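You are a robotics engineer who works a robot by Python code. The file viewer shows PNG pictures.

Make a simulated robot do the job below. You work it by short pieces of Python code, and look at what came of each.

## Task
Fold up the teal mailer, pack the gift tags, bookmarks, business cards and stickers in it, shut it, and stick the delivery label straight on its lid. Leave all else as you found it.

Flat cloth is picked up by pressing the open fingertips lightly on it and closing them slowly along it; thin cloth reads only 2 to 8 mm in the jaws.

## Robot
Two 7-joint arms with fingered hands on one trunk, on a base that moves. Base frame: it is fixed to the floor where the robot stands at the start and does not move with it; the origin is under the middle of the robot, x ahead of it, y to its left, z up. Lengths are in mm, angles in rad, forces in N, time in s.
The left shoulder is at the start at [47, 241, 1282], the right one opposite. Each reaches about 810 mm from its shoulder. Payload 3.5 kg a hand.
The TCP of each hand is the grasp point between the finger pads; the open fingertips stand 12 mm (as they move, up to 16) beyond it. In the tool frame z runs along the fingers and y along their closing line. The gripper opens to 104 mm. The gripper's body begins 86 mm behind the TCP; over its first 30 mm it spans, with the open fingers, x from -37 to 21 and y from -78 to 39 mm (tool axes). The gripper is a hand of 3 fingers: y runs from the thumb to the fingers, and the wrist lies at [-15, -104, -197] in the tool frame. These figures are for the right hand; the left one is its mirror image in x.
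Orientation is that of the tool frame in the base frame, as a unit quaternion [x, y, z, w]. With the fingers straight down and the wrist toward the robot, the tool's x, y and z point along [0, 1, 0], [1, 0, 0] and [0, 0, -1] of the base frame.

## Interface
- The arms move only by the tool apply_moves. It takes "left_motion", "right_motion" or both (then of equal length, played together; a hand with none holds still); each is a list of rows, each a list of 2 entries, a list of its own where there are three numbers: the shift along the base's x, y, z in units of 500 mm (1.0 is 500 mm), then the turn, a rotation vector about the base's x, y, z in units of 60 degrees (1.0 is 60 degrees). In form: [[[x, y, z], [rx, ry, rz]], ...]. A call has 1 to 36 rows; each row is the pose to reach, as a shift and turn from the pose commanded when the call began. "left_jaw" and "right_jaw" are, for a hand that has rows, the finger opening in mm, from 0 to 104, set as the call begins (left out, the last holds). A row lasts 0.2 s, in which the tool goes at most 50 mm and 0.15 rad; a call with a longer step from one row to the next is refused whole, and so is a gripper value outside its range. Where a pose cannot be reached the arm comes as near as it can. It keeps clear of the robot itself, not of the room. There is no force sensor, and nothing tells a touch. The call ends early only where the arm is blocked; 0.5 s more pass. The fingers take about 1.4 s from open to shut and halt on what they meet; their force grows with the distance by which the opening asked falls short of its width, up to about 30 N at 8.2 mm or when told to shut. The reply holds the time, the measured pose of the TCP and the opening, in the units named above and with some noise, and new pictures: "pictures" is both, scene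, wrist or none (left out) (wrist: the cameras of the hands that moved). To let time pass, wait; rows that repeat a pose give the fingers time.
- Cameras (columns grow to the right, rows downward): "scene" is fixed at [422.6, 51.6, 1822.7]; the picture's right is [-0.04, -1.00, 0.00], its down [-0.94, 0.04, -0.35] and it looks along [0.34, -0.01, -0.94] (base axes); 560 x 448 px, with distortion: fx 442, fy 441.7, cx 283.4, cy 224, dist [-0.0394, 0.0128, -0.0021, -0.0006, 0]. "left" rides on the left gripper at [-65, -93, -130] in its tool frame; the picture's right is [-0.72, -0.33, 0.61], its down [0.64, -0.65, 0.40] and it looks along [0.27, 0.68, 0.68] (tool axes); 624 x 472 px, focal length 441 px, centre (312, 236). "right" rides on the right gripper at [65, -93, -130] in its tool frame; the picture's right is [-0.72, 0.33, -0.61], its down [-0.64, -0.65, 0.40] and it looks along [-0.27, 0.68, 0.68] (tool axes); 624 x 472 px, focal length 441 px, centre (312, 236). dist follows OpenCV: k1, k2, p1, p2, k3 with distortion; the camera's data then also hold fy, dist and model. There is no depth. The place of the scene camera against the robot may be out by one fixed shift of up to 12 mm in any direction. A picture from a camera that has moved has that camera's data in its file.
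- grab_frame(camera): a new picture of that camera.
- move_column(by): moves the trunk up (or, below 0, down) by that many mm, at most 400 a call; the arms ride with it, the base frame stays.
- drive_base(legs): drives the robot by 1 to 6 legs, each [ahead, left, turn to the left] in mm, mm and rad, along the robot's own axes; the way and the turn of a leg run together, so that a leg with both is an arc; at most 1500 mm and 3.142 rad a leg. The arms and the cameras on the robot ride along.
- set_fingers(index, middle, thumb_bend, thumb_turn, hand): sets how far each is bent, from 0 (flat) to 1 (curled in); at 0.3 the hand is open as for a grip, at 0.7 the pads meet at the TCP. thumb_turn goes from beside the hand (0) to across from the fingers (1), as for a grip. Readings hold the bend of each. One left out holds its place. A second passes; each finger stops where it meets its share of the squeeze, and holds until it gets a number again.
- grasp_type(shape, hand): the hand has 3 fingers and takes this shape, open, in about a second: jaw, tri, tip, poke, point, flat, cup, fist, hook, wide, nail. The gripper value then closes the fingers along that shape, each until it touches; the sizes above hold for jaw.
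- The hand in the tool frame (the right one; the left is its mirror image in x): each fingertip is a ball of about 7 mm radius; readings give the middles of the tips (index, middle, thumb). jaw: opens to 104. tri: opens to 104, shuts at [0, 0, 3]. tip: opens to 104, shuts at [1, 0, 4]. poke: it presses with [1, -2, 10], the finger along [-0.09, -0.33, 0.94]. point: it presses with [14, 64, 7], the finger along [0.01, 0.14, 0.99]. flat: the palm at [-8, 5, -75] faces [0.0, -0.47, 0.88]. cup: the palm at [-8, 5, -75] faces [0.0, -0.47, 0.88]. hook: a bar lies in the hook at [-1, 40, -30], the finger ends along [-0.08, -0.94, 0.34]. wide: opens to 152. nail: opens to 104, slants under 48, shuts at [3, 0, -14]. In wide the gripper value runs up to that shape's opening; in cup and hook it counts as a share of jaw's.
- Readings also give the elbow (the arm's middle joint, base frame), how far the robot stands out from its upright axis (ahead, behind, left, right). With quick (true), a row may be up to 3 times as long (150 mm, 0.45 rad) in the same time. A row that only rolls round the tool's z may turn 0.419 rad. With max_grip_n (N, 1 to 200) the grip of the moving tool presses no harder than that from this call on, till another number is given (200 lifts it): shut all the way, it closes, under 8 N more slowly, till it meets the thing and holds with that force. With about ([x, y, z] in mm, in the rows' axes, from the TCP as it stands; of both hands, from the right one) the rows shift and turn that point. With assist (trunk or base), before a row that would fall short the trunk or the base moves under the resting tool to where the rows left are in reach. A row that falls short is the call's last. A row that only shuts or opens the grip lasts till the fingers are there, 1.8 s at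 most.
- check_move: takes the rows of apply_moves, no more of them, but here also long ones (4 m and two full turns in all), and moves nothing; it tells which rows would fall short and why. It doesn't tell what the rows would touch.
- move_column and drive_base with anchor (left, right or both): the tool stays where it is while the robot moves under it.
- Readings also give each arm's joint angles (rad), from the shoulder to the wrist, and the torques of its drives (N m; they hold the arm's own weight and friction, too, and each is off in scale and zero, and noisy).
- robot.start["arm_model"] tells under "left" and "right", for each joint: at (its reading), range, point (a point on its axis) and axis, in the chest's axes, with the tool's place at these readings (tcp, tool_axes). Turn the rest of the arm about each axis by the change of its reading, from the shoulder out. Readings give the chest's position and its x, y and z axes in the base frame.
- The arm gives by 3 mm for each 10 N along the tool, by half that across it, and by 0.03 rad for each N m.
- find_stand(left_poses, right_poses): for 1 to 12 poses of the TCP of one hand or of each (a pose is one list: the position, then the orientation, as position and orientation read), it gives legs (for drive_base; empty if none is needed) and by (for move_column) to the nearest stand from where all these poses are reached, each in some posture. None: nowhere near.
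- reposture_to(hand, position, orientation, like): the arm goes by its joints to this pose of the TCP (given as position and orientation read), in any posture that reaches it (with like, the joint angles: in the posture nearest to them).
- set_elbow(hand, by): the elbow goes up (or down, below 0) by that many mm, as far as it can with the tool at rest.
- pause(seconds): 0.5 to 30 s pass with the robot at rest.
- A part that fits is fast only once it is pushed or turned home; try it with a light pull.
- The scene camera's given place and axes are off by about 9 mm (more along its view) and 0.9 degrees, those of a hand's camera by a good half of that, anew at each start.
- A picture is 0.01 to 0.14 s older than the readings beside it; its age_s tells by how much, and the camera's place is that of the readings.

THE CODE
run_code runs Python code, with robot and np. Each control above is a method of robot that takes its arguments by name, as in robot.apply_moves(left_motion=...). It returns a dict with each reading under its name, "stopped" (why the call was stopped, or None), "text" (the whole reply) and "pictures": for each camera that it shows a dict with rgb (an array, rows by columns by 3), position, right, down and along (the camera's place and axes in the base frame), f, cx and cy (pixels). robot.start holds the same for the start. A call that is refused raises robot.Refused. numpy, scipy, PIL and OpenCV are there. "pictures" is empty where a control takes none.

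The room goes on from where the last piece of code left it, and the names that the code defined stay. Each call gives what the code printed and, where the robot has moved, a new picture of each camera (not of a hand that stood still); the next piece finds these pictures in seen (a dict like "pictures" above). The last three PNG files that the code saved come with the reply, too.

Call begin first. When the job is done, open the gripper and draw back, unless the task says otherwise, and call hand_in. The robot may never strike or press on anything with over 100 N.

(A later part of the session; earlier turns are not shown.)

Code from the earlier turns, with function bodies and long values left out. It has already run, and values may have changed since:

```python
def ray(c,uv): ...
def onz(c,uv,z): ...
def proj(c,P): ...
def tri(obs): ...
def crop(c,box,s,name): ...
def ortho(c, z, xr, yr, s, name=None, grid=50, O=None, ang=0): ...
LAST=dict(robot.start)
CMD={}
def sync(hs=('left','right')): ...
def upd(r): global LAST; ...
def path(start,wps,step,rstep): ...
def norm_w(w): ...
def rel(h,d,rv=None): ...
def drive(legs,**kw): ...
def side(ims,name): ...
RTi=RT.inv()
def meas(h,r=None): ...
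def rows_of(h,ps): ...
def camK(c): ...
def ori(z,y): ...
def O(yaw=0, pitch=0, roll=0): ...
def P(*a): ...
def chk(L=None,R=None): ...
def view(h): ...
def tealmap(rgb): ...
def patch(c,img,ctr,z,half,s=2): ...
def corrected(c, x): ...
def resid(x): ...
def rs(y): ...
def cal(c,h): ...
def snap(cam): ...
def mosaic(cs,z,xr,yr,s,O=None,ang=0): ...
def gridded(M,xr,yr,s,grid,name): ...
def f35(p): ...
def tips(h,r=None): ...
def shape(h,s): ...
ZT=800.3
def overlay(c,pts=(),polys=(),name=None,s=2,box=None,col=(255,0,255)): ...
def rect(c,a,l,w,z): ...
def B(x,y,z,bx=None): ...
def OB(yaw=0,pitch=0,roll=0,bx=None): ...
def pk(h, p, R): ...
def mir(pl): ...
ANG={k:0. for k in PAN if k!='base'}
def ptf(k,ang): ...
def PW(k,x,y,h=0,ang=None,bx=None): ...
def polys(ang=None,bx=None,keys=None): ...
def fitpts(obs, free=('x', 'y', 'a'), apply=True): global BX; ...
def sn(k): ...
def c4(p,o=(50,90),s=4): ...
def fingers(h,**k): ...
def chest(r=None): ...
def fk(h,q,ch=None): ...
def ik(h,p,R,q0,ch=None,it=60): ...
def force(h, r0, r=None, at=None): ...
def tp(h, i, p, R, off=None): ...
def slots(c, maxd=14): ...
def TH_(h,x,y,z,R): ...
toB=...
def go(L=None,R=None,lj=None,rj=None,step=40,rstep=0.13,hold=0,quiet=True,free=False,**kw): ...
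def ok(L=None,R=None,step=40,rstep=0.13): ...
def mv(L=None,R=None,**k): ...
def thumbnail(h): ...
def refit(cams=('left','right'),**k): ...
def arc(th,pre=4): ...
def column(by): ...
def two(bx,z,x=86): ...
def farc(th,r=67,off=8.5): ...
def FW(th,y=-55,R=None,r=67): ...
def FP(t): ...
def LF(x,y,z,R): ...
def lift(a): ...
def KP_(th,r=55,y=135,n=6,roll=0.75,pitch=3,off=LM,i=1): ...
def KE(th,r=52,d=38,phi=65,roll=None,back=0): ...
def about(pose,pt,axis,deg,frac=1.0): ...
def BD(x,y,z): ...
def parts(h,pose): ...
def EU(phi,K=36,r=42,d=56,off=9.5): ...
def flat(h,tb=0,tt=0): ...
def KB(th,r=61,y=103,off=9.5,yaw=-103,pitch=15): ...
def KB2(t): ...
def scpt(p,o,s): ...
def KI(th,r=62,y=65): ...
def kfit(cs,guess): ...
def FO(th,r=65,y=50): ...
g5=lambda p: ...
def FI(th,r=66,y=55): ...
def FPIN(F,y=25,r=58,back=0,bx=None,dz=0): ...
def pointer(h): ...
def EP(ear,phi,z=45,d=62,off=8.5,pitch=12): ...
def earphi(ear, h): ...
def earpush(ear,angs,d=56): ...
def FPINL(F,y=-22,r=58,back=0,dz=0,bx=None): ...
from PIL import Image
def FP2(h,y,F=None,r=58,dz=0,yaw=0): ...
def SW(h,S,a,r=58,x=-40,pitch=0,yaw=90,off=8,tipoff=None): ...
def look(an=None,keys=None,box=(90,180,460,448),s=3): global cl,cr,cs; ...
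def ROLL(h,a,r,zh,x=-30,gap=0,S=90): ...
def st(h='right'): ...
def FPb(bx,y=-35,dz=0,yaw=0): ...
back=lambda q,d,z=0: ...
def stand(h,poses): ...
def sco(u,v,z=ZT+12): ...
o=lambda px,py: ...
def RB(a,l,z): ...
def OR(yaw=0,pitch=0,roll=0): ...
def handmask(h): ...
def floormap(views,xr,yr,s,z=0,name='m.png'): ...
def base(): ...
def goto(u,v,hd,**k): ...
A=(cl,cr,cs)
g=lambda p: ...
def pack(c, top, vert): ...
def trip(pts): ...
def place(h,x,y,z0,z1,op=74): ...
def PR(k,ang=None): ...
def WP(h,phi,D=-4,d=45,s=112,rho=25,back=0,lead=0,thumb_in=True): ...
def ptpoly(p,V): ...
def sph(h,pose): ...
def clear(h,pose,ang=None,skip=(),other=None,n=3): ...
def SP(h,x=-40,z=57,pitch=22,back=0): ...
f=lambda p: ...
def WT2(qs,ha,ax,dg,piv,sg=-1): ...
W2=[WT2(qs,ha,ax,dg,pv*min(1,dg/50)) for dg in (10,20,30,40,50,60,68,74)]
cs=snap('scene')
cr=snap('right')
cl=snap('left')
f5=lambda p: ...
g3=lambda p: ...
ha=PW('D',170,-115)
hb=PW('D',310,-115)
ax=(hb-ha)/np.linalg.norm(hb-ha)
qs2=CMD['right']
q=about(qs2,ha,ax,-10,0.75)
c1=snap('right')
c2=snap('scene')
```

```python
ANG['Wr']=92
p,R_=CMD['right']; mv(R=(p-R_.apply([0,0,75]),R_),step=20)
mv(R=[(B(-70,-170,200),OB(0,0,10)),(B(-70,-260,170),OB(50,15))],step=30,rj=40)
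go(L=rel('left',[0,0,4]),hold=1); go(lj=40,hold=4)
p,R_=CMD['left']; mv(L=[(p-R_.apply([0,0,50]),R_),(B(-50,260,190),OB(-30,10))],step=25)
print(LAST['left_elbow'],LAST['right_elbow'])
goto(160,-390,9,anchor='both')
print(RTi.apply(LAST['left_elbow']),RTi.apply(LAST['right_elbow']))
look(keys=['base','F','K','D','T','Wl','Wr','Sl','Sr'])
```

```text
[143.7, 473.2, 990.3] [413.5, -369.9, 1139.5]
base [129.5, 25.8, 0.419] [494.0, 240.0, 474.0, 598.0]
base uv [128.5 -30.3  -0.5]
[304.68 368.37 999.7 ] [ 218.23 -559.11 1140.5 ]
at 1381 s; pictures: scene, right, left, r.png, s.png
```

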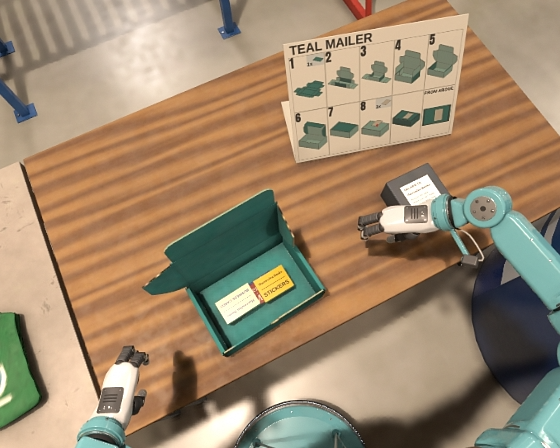

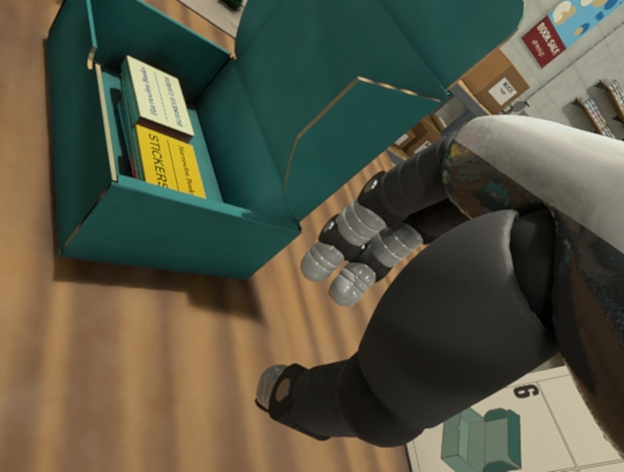

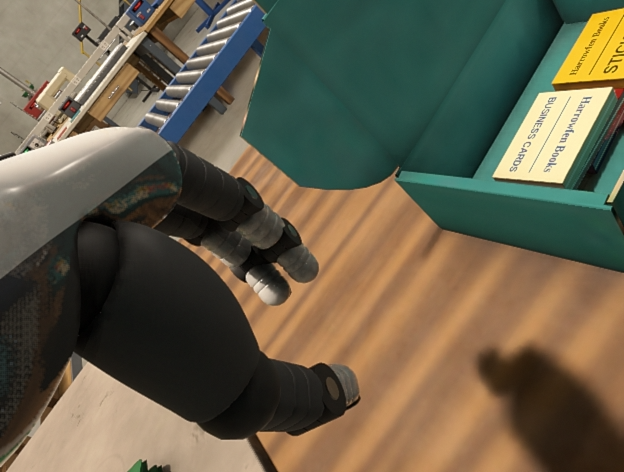

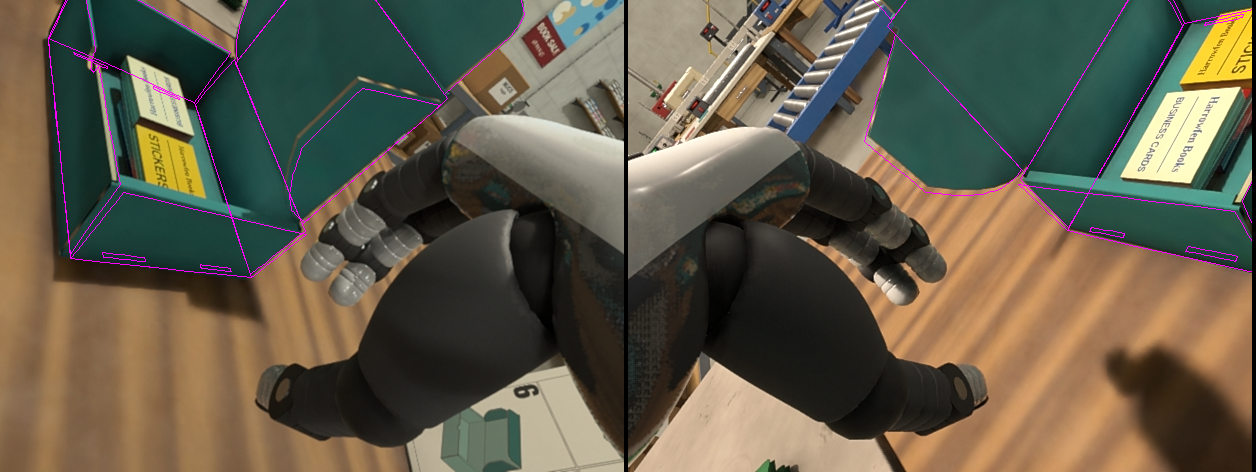

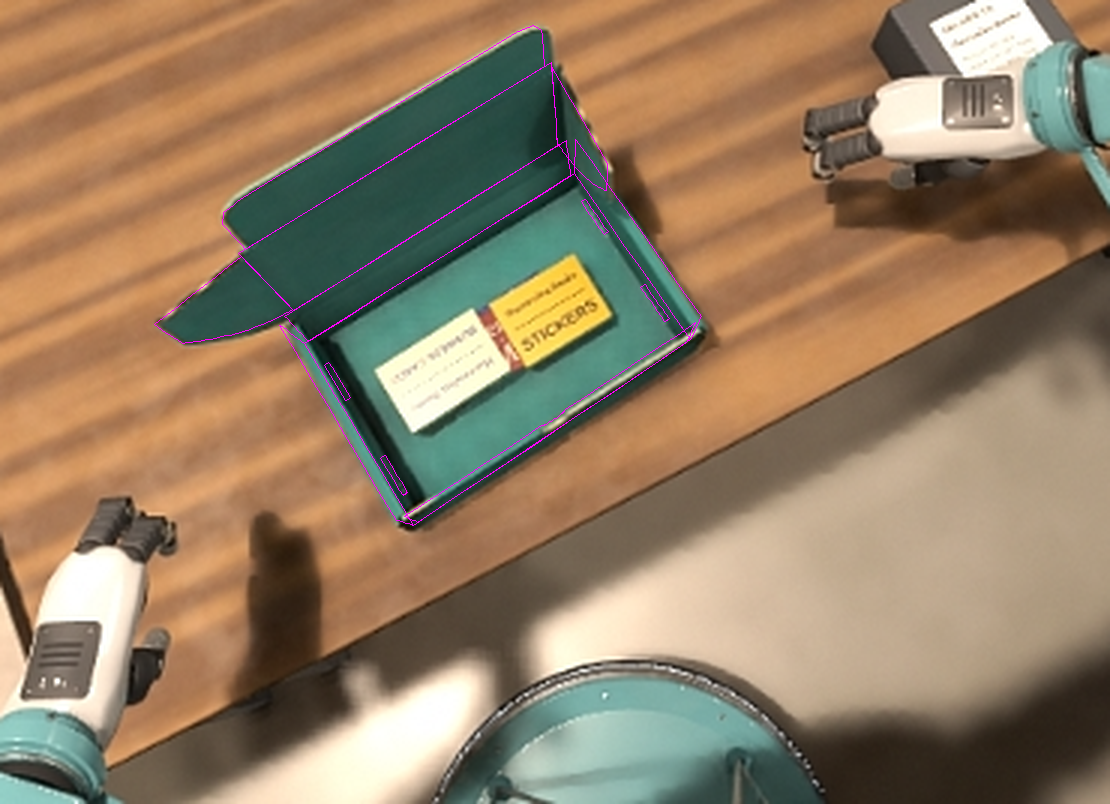

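```python
mv(L=(P(500,150,ZT+150),O(-10,5)),R=(P(500,-300,ZT+150),O(15,5)),step=30)
print(RTi.apply(LAST['left_elbow']),RTi.apply(LAST['right_elbow']),LAST['stands out'])
goto(20,-30,0); goto(20,-390,9)
print(RTi.apply(LAST['left_elbow']),RTi.apply(LAST['right_elbow']),LAST['stands out'],toB(CMD['left'][0]),toB(CMD['right'][0]))
look(keys=['base','F','K','D','T','Wl','Wr','Sl','Sr'])
```

```text
('left hand would fall short', 'row 1, 2, 3 (row 1: joint 4 at its end (1 is at the shoulder); short by 64.0 mm and 0.227 rad; the last pose is in reach with the trunk moved by 50.0 mm; with assist the robot looks for a place from which the rows are in reach)')
Traceback (most recent call last):
  File "code181", line 1, in <module>
    mv(L=(P(500,150,ZT+150),O(-10,5)),R=(P(500,-300,ZT+150),O(15,5)),step=30)
    ~~^^^^^^^^^^^^^^^^^^^^^^^^^^^^^^^^^^^^^^^^^^^^^^^^^^^^^^^^^^^^^^^^^^^^^^^
  File "code32", line 42, in mv
    if not ok(L,R): raise RuntimeError('not in reach')
                    ^^^^^^^^^^^^^^^^^^^^^^^^^^^^^^^^^^
RuntimeError: not in reach
at 1381 s; pictures: scene
```

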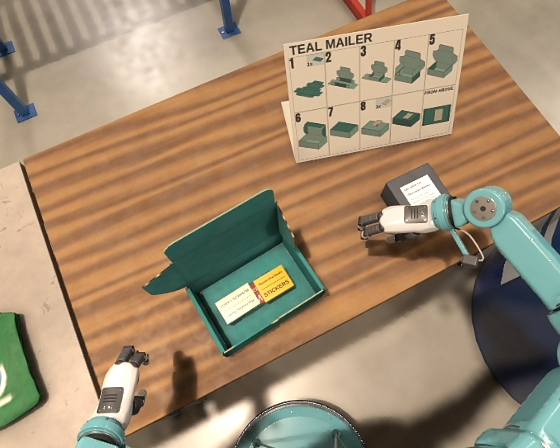

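```python
goto(0,-30,0)
mv(R=(P(450,-250,ZT+190),O(15,5)),L=(P(450,150,ZT+190),O(-10,5)),step=30)
print(RTi.apply(LAST['left_elbow']),RTi.apply(LAST['right_elbow']),LAST['stands out'])
goto(0,-390,9)
print(RTi.apply(LAST['left_elbow']),RTi.apply(LAST['right_elbow']),LAST['stands out'],CMD['left'][0],CMD['right'][0])
```

```text
base [13.3, -28.5, 0.424] [493.0, 240.0, 474.0, 597.0]
base uv [  0.3 -31.4  -0.2]
[ 198.63  366.74 1013.4 ] [ 179.   -499.33 1073.7 ] [519.0, 240.0, 470.0, 542.0]
STOPPED: stopped in leg 1: the robot was blocked; the commanded pose is now the measured one
base [138.3, -309.7, 0.418] [518.0, 240.0, 469.0, 542.0]
Traceback (most recent call last):
  File "code182", line 4, in <module>
    goto(0,-390,9)
    ~~~~^^^^^^^^^^
  File "code154", line 10, in goto
    if r.get('stopped'): raise RuntimeError(r['stopped'])
                         ^^^^^^^^^^^^^^^^^^^^^^^^^^^^^^^^
RuntimeError: stopped in leg 1: the robot was blocked; the commanded pose is now the measured one
at 1393 s; pictures: scene, right, left
```

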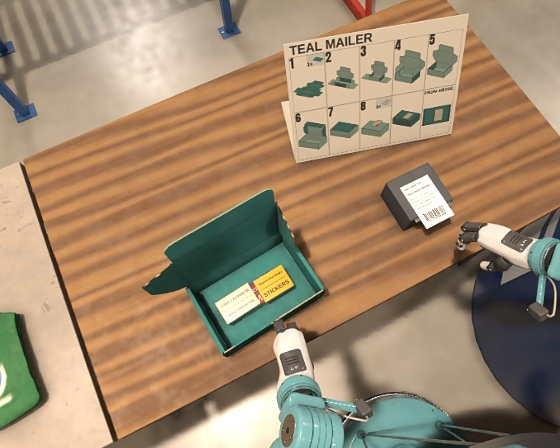

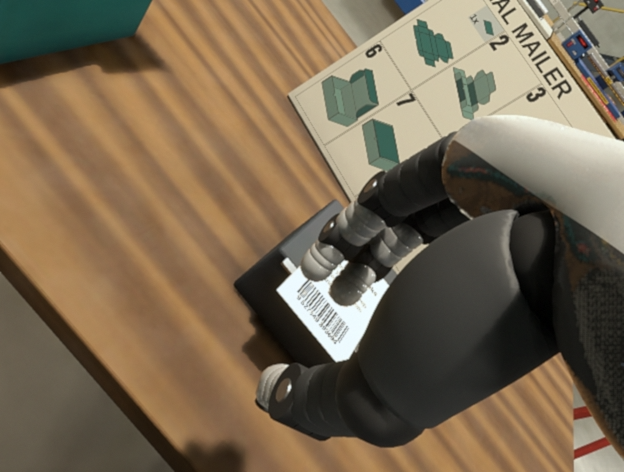

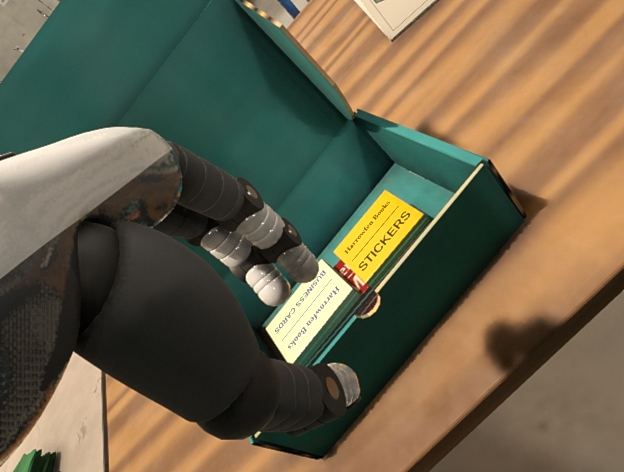

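```python
print(base(),RTi.apply(LAST['right_elbow']))
c=snap('scene'); side([Image.fromarray(x['rgb']).crop((440,180,560,448)).resize((360,804)) for x in (A[2],c)],'a.png')
b=base(); goto(100,b[1]+10,b[2])
mv(R=(B(-50,-230,150),OB(70,20)),L=(P(560,20,ZT+190),O(-10,5)),step=25)
print(RTi.apply(LAST['right_elbow']),RTi.apply(LAST['left_elbow']))
```

```text
(np.float64(-2.7165981453561407), np.float64(-339.1660361747866), np.float64(-0.5729577951308329)) [ 174.5  -806.25 1070.9 ]
base [225.3, -259.0, 0.416] [518.0, 240.0, 469.0, 542.0]
base uv [  97.5 -329.1   -0.7]
[ 345.58 -717.01 1046.1 ] [ 212.2  158.2 1060.2]
at 1397 s; pictures: scene, right, left, a.png
```

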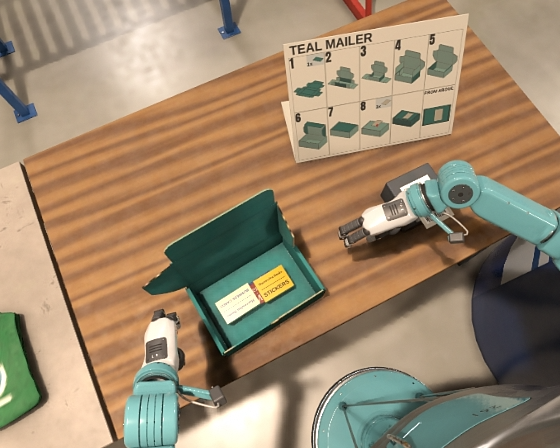

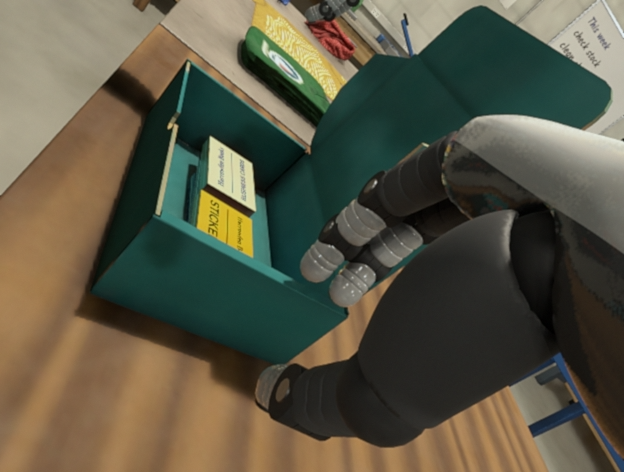

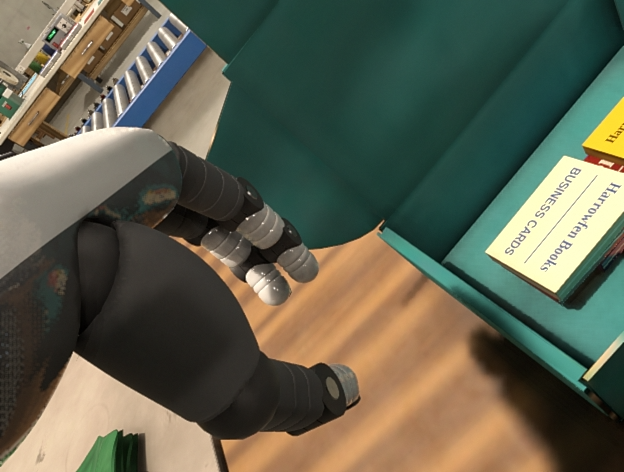

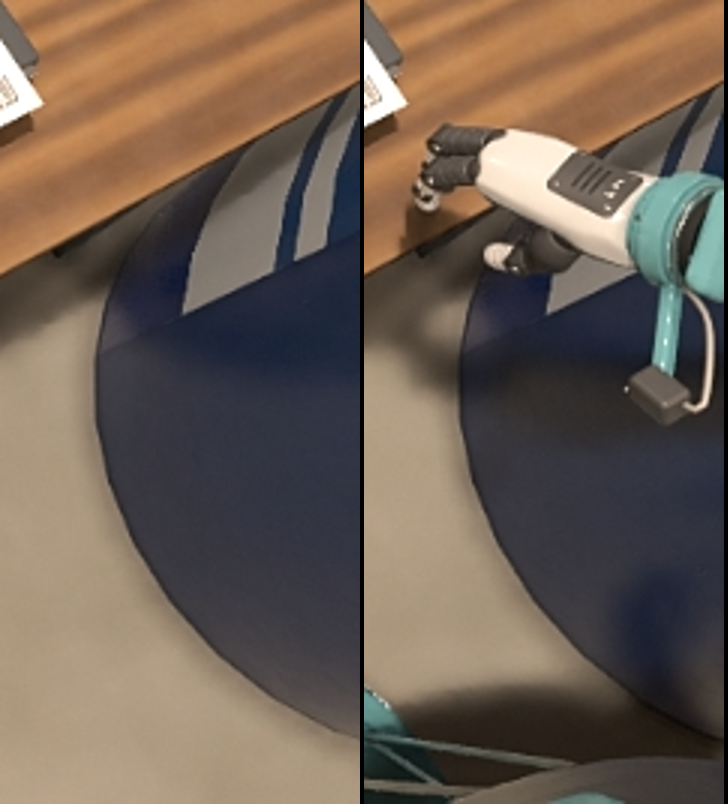

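```python
goto(155,-380,9,anchor='both')
def drumgap(): 
    e=RTi.apply(LAST['right_elbow']); return round(np.hypot(e[0]-80,e[1]+1290)-430),round(e[2])
print(drumgap())
cs=snap('scene'); cr=snap('right'); cl=snap('left')
ANG['Wr']=95
RH=[(0,60),(15,60),(30,60),(50,62),(70,64),(90,66),(105,68),(120,70),(137,72)]
def WL(): return [WP('left',ph,rho=rh,s=104,D=ANG['D']-2) for ph,rh in RH]
print(ok(L=[WP('left',0,rho=60,s=104,D=ANG['D'],back=60)]+WL()))
for (ph,rh),q in zip(RH,WL()): print(ph,clear('left',q,dict(ANG,Wl=ph,D=ANG['D']-2),skip=('Wl',),other=SP('right')))
look(keys=['base','F','K','D','T','Wl','Wr','Sl','Sr'])
```

```text
base [295.8, -281.7, 0.583] [529.0, 240.0, 563.0, 511.0]
base uv [ 152.2 -379.1    8.9]
(178, 1039)
True
0 [(62, 'thm', 'D'), (72, 'kn', 'D'), (77, 'thm', 'T')]
15 [(62, 'thm', 'D'), (72, 'kn', 'D'), (76, 'thm', 'T')]
30 [(62, 'thm', 'D'), (72, 'kn', 'D'), (75, 'thm', 'T')]
50 [(62, 'thm', 'D'), (73, 'kn', 'D'), (75, 'thm', 'T')]
70 [(63, 'thm', 'D'), (74, 'kn', 'D'), (74, 'thm', 'T')]
90 [(59, 'thm', 'D'), (71, 'thm', 'T'), (74, 'kn', 'D')]
105 [(50, 'thm', 'D'), (64, 'thm', 'T'), (67, 'thb', 'D')]
120 [(23, 'wrist', 'o_body1'), (33, 'wrist', 'Wr'), (37, 'thm', 'D')]
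137 [(-22, 'wrist', 'Wr'), (5, 'wrist', 'o_body1'), (7, 'flange', 'Wr')]
at 1401 s; pictures: scene, r.png, s.png
```

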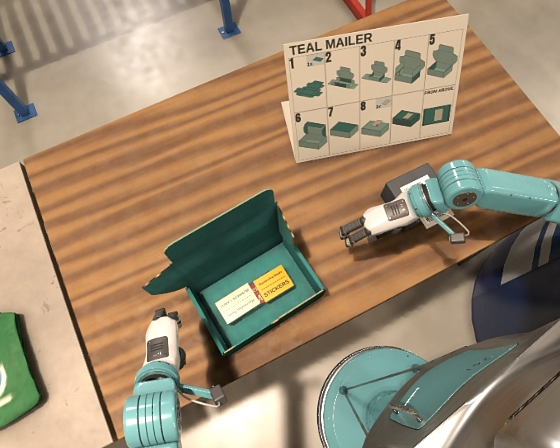

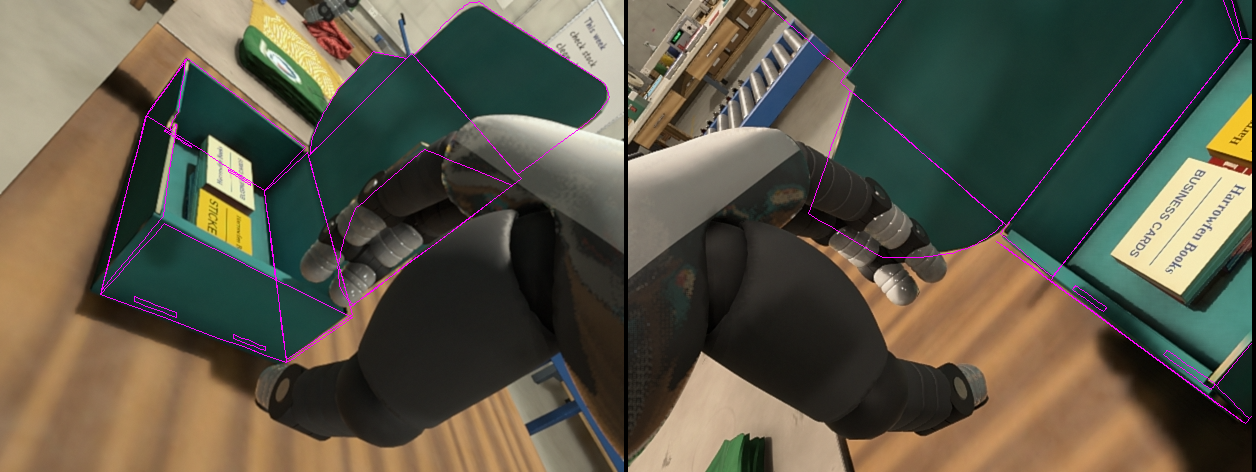

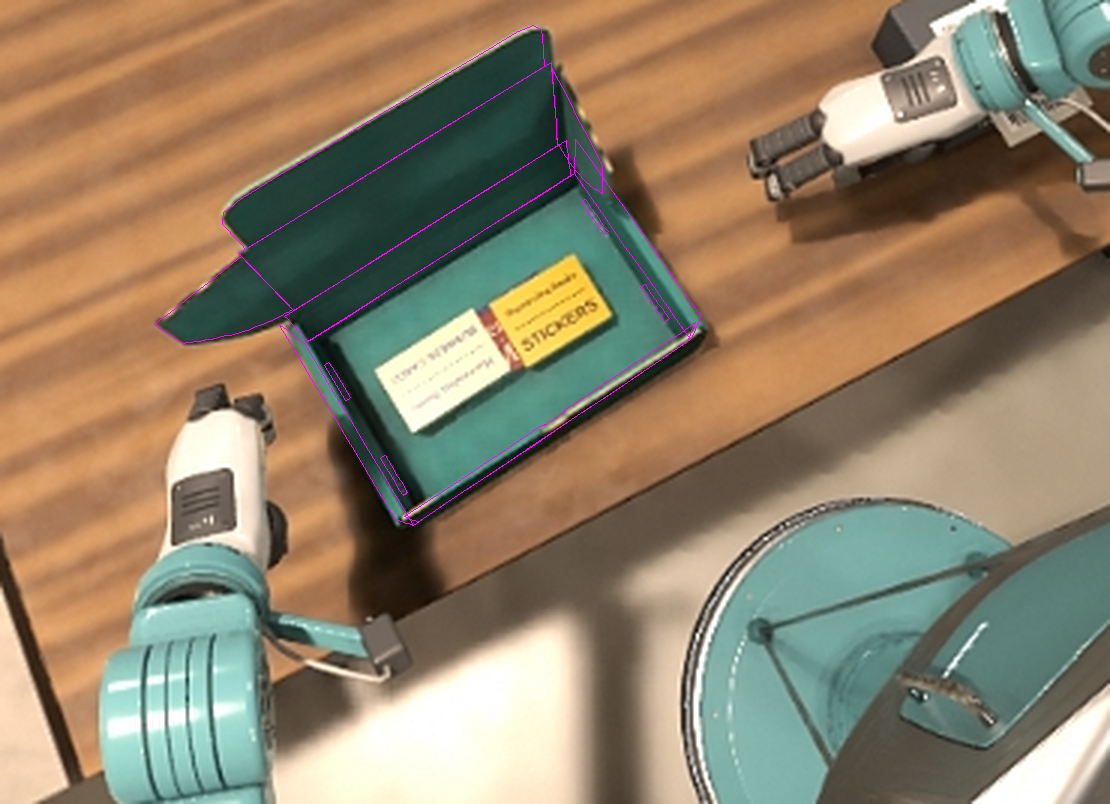

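```python
for s_,d_ in ((104,45),(116,45),(114,52)):
  for rho in (40,50,56,62):
    q=WP('left',135,rho=rho,s=s_,d=d_,D=1,lead=-3)
    print(s_,d_,rho,clear('left',q,dict(ANG,Wl=135,D=1),skip=('Wl',),other=SP('right'),n=4))
```

```text
104 45 40 [(-10, 'cam', 'T'), (10, 'wrist', 'T'), (11, 'boom', 'T'), (14, 'thb', 'D')]
104 45 50 [(-10, 'cam', 'T'), (18, 'thm', 'D'), (20, 'thb', 'D'), (22, 'thb', 'T')]
104 45 56 [(-1, 'cam', 'T'), (20, 'thm', 'D'), (20, 'wrist', 'Wr'), (23, 'thb', 'D')]
104 45 62 [(5, 'wrist', 'Wr'), (8, 'cam', 'T'), (21, 'thm', 'D'), (25, 'thb', 'D')]
116 45 40 [(2, 'cam', 'T'), (14, 'thb', 'D'), (14, 'thb', 'T'), (14, 'wrist', 'T')]
116 45 50 [(-3, 'cam', 'T'), (18, 'thm', 'D'), (20, 'thb', 'D'), (20, 'thb', 'T')]
116 45 56 [(1, 'cam', 'T'), (20, 'thm', 'D'), (23, 'thb', 'D'), (23, 'thb', 'T')]
116 45 62 [(8, 'cam', 'T'), (16, 'wrist', 'Wr'), (21, 'thm', 'D'), (25, 'thb', 'D')]
114 52 40 [(-1, 'cam', 'T'), (18, 'wrist', 'T'), (19, 'boom', 'T'), (19, 'thb', 'D')]
114 52 50 [(-1, 'cam', 'T'), (23, 'thm', 'D'), (25, 'thb', 'D'), (25, 'thb', 'T')]
114 52 56 [(5, 'cam', 'T'), (25, 'thm', 'D'), (28, 'thb', 'D'), (29, 'thb', 'T')]
114 52 62 [(13, 'cam', 'T'), (17, 'wrist', 'Wr'), (26, 'thm', 'D'), (30, 'thb', 'D')]
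at 1401 s; pictures: none, as the robot has not moved
```

```python
mv(R=[(SP('right')[0]+P(0,-20,80),SP('right')[1]),SP('right',back=45)],step=20)
mv(R=SP('right'),step=12); print(drumgap())
go(rj=0,hold=6); go(R=rel('right',[0,0,-5.5]),step=2,hold=1); st()
wl=lambda ph,D=None,**k: WP('left',ph,rho=63,s=115,d=48,D=ANG['D'] if D is None else D,**k)
mv(L=[(B(10,280,215),OB(0,0,-30)),wl(0,back=60)],step=25)
mv(L=wl(0),step=15)
go(lj=0,hold=6); st('left')
go(L=[wl(ph,D=ANG['D']-2) for ph in range(10,91,10)],step=6,rstep=0.08,hold=1); st('left')
look(dict(ANG,Wl=90,D=1),keys=['base','F','K','D','T','Wl','Wr'])
```

```text
(292, 1005)
3.4 [array([ -47.7, -115.5,   54. ]), array([ -28.7, -114.4,   54. ]), array([ -41.1, -133. ,   48.7])] [0.7, 0.69, 0.66, 1.0] [-0.5  0.5  3.7]
0.1 [array([ 90.9, 156.1, 195.5]), array([ 91.2, 163.9, 181. ]), array([ 79.5, 160.8, 191.7])] [0.71, 0.71, 0.68, 1.0] [ 1.5 -0.7  0.7]
0.1 [array([ 48.6, 120.2, 199.4]), array([ 39.4, 121.3, 184.5]), array([ 43.9, 109.4, 195.4])] [0.71, 0.71, 0.68, 1.0] [-0.7  2.5  3. ]
at 1422 s; pictures: scene, right, left, r.png, s.png
```

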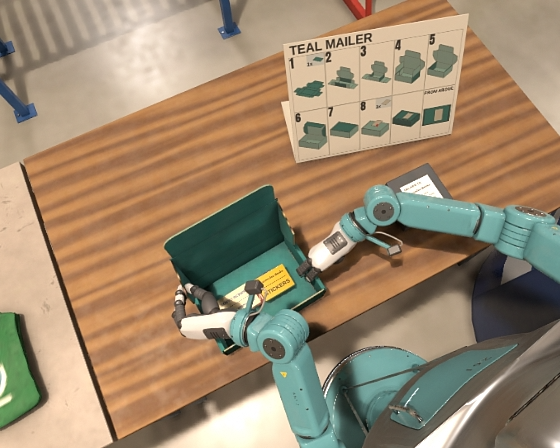

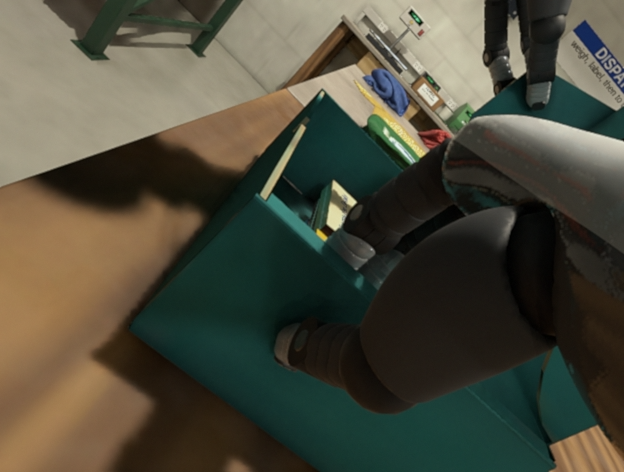

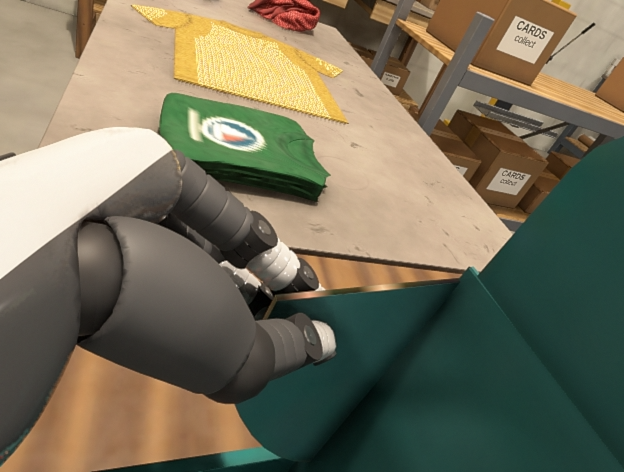

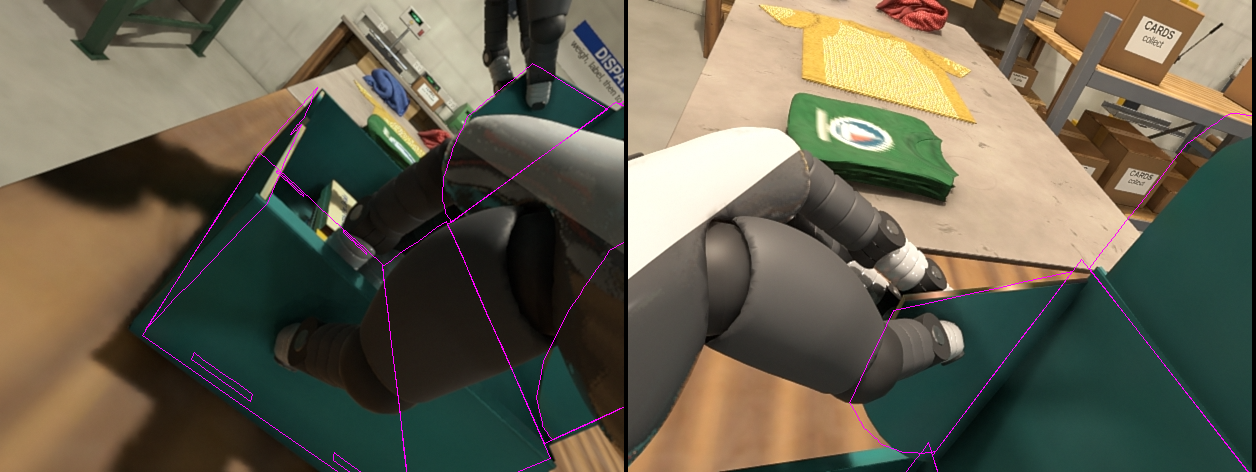

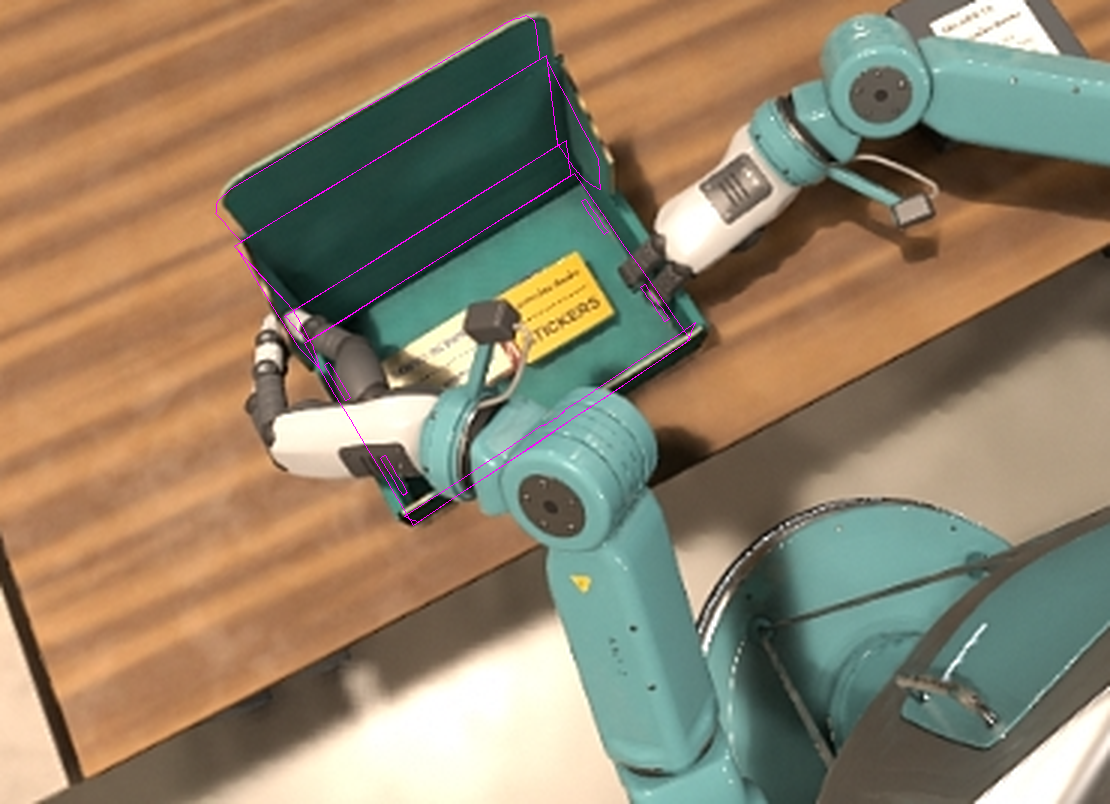

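```python
ANG['Wl']=85
def fitL(extra):
    fitpts([(cr,(131,328),'base',-83,-127),(cr,(322,91),'F',-160,122.5),(cr,(262,197),'F',-160,-122.5)]+extra,free=('x','y','a','D','Wl'))
fitL([(cs,f((403,516)),'F',-160,122.5),(cs,f((699,326)),'F',-160,-122.5),(cs,f((558,56)),'D',317,-115),(cl,(471,269),'D',317,115),(cl,(459,280),'Wl',310,115),(cl,(275,298),'Wl',287,184)])
ha=PW('D',170,115); hb=PW('D',310,115); ax=(hb-ha)/np.linalg.norm(hb-ha); qs=CMD['left']; w0=ANG['Wl']
for dg in (30,40,50,55): print(dg,clear('left',about(qs,ha,ax,dg),dict(ANG,Wl=w0+dg),skip=('Wl',),other=CMD['right']))
print(ok(L=[about(qs,ha,ax,dg) for dg in range(10,61,10)]))
go(L=[about(qs,ha,ax,dg) for dg in (10,20,30,40)],step=6,rstep=0.07,hold=1); st('left')
look(dict(ANG,Wl=w0+40),keys=['base','F','K','D','T','Wl','Wr'])
```

```text
{'x': np.float64(612.3), 'y': np.float64(-153.3), 'a': np.float64(4.6), 'D': np.float64(1.1), 'Wl': np.float64(82.9)} res [1.8 0.6 1.9 1.9 0.7 0.8 1.5 1.2 0.5]
30 [(43, 'thm', 'D'), (45, 'wrist', 'Wr'), (48, 'cam', 'T')]
40 [(18, 'wrist', 'Wr'), (21, 'cam', 'T'), (32, 'thm', 'D')]
50 [(-7, 'cam', 'T'), (6, 'wrist', 'Wr'), (15, 'wrist', 'T')]
55 [(-21, 'cam', 'T'), (-4, 'wrist', 'T'), (1, 'wrist', 'Wr')]
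('left hand would fall short', "row 6 (row 6: the arm would meet the robot's body; short by 11.0 mm and 0.209 rad; another posture of the arm reaches the last pose; with assist the robot looks for a place from which the rows are in reach)")
False
0.1 [array([ 52.8,  89.9, 199.2]), array([ 44.3,  85.4, 184.5]), array([ 55.4,  79.4, 194.9])] [0.71, 0.71, 0.68, 1.0] [0.8 0.9 3.1]
at 1425 s; pictures: scene, left, r.png, s.png
```

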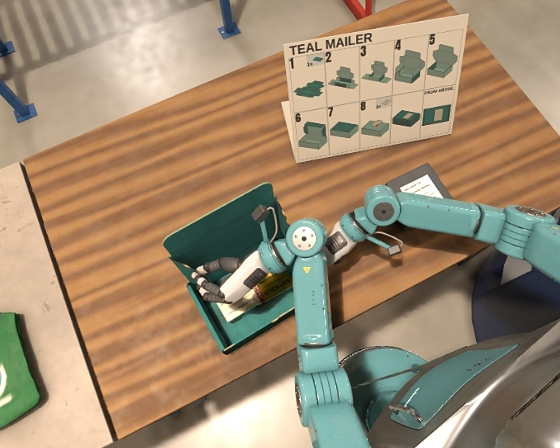

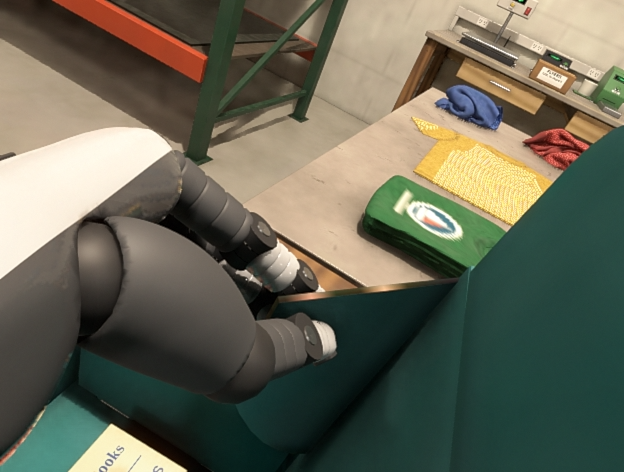

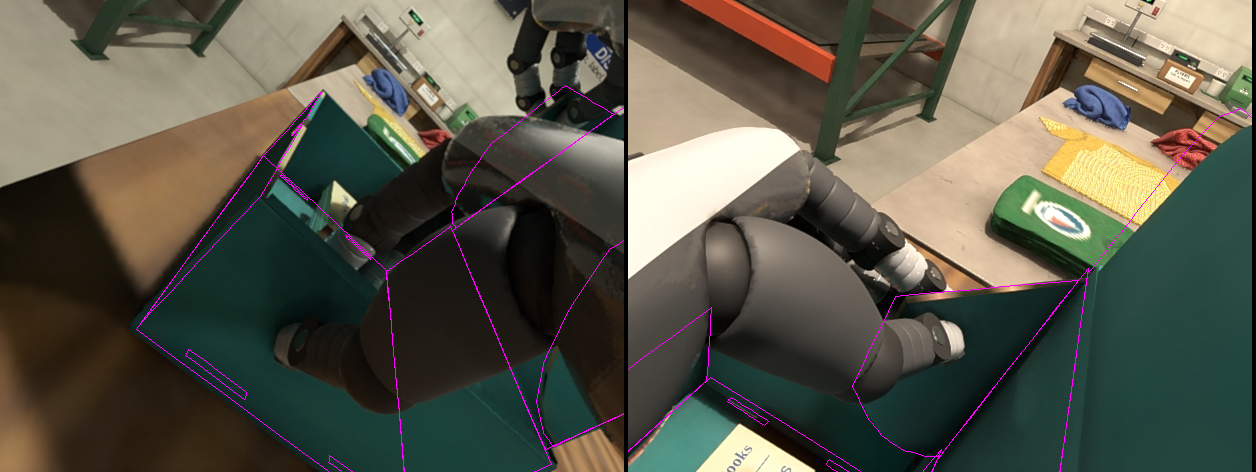

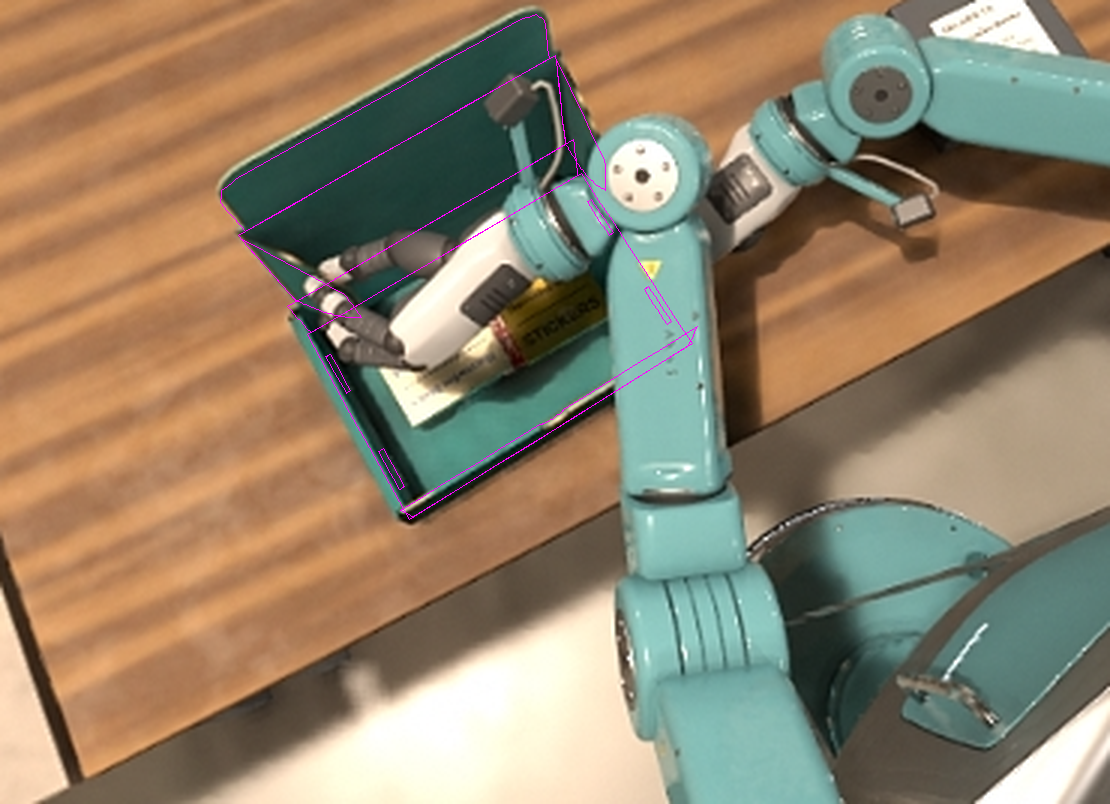

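```python
qs2=CMD['left']
q=about(qs2,ha,ax,13,0.62)
print(clear('left',q,dict(ANG,Wl=135,D=0),skip=('Wl',),other=CMD['right']))
mv(L=q,step=4,rstep=0.04,hold=2,free=False); st('left')
c1=snap('left'); c2=snap('scene')
go(L=[about(qs2,ha,ax,d) for d in (0,-12,-24,-31)],step=6,rstep=0.07,hold=1)
go(lj=34,hold=5)
ANG['Wl']=92
look(keys=['base','F','K','D','T','Wl','Wr']); side([overlay(c1,polys=polys(dict(ANG,Wl=135),keys=['D','Wl']),s=1),c2],'a.png')
```

```text
[(-1, 'cam', 'T'), (8, 'wrist', 'Wr'), (16, 'flange', 'Wr')]
0.1 [array([ 59.8,  82.4, 197.8]), array([ 52. ,  76.7, 183.1]), array([ 63.9,  72.3, 193.5])] [0.71, 0.71, 0.68, 1.0] [0.4 1.7 2. ]
at 1431 s; pictures: scene, left, r.png, s.png, a.png
```

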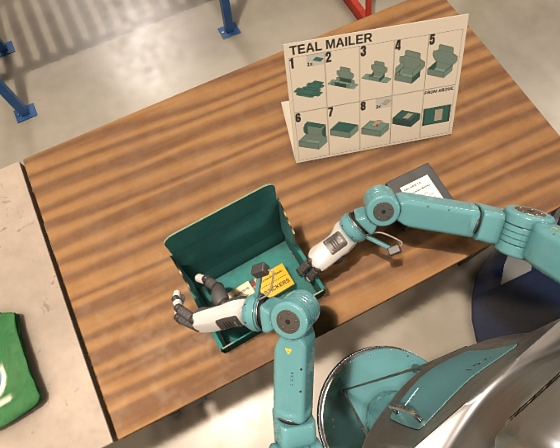

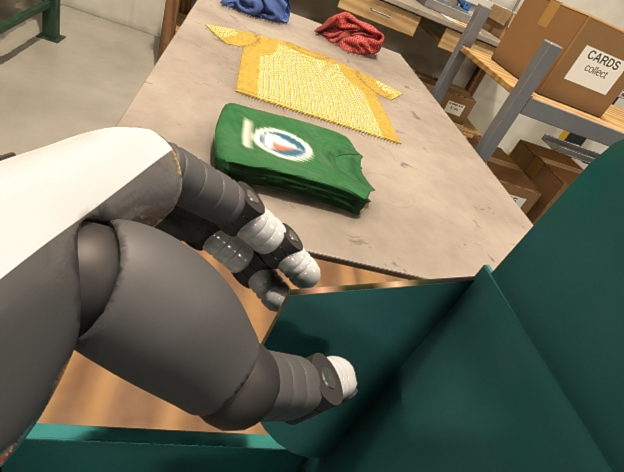

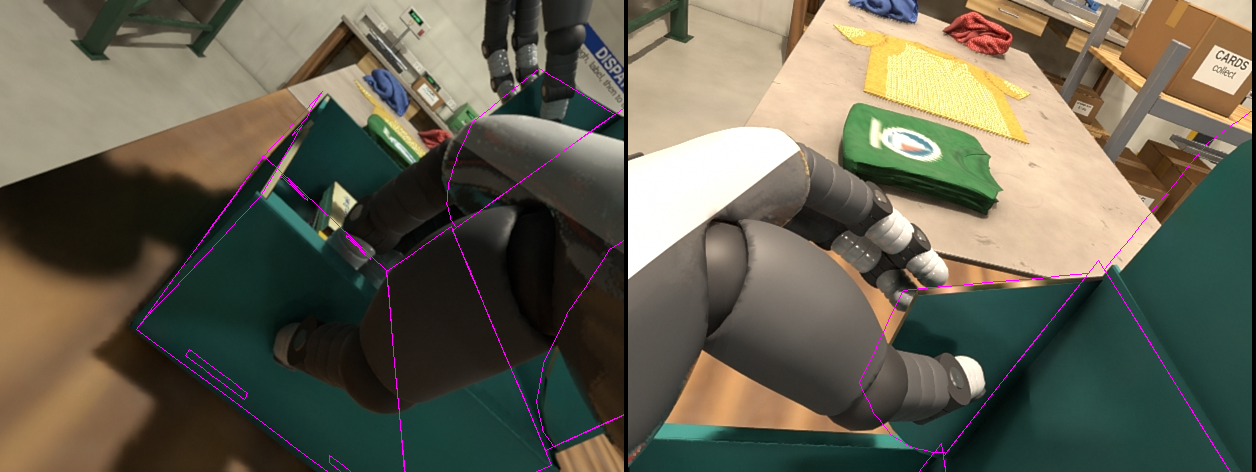

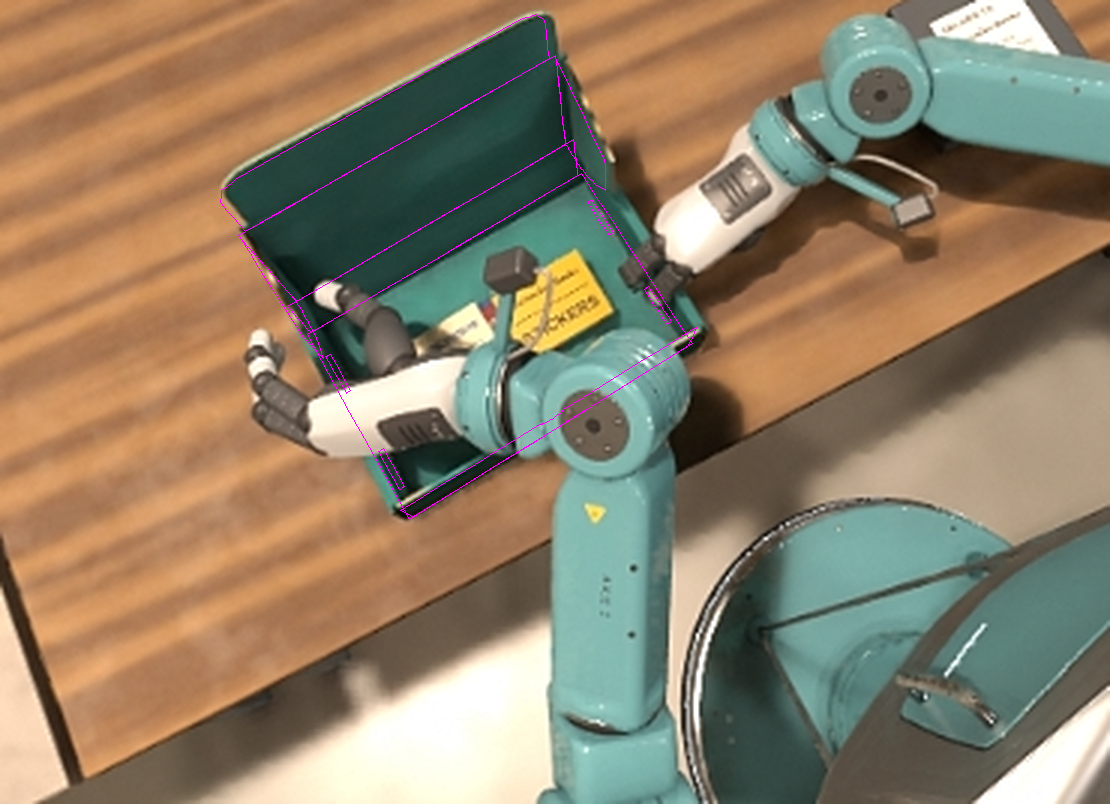

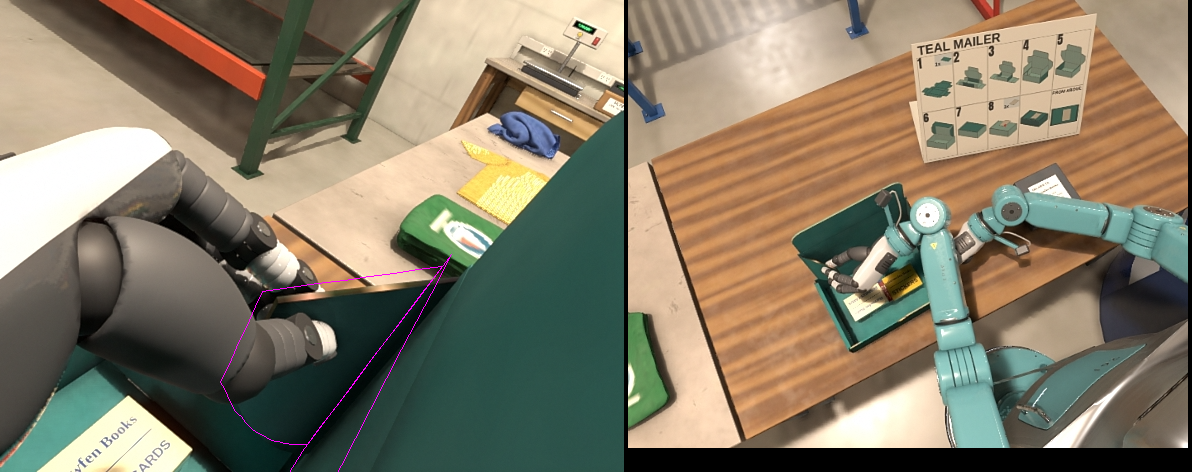

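```python
p,R_=CMD['left']; mv(L=(p-R_.apply([0,0,75]),R_),step=20)
mv(L=[(B(-80,170,200),OB(0,0,-10)),(B(-90,200,170),OB(-20,10))],step=30)
go(R=rel('right',[0,0,5]),hold=1); go(rj=40,hold=4)
p,R_=CMD['right']; mv(R=[(p-R_.apply([0,0,50]),R_),(B(-80,-190,150),OB(55,15))],step=25)
print(drumgap())
goto(40,-300,5,anchor='both'); print(drumgap())
goto(10,-200,4,anchor='both'); print(drumgap())
mv(R=(B(-130,-150,170),OB(15,15)),L=(B(-130,150,170),OB(-15,15)),step=30)
look(keys=['base','F','K','D','T','Wl','Wr','Sl','Sr'])
```

```text
('left hand would fall short', 'row 2, 3, 4, 5 (row 2: joint 4 at its end (1 is at the shoulder); short by 5.0 mm and 0.087 rad; another posture of the arm reaches the last pose; with assist the robot looks for a place from which the rows are in reach)')
Traceback (most recent call last):
  File "code189", line 2, in <module>
    mv(L=[(B(-80,170,200),OB(0,0,-10)),(B(-90,200,170),OB(-20,10))],step=30)
    ~~^^^^^^^^^^^^^^^^^^^^^^^^^^^^^^^^^^^^^^^^^^^^^^^^^^^^^^^^^^^^^^^^^^^^^^
  File "code32", line 42, in mv
    if not ok(L,R): raise RuntimeError('not in reach')
                    ^^^^^^^^^^^^^^^^^^^^^^^^^^^^^^^^^^
RuntimeError: not in reach
at 1433 s; pictures: scene, left
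```

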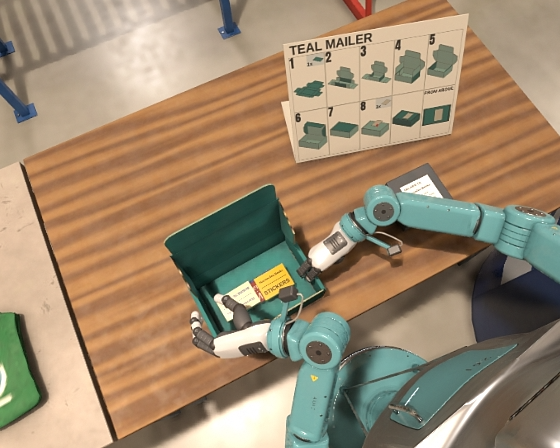

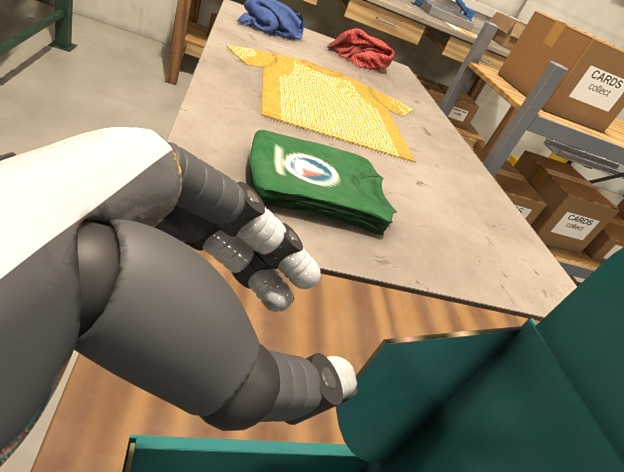

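```python
go(R=rel('right',[0,0,5]),hold=1); go(rj=40,hold=4)
p,R_=CMD['right']; mv(R=[(p-R_.apply([0,0,50]),R_),(B(-90,-170,150),OB(60,15))],step=25)
print(drumgap())
goto(30,-300,5,anchor='both'); print(drumgap())
mv(L=[(B(-80,170,200),OB(0,0,-10)),(B(-90,200,170),OB(-20,10))],step=30)
goto(0,-200,4,anchor='both'); print(drumgap())
mv(R=(B(-130,-150,160),OB(15,15)),L=(B(-130,150,160),OB(-15,15)),step=30)
look(keys=['base','F','K','D','T','Wl','Wr','Sl','Sr'])
```

```text
(231, 997)
base [151.6, -258.7, 0.517] [590.0, 240.0, 301.0, 472.0]
base uv [  30.6 -298.3    5.1]
(225, 1045)
base [86.4, -181.1, 0.497] [581.0, 240.0, 499.0, 512.0]
base uv [   3.4 -200.6    4. ]
(262, 1062)
at 1451 s; pictures: scene, right, left, r.png, s.png
```

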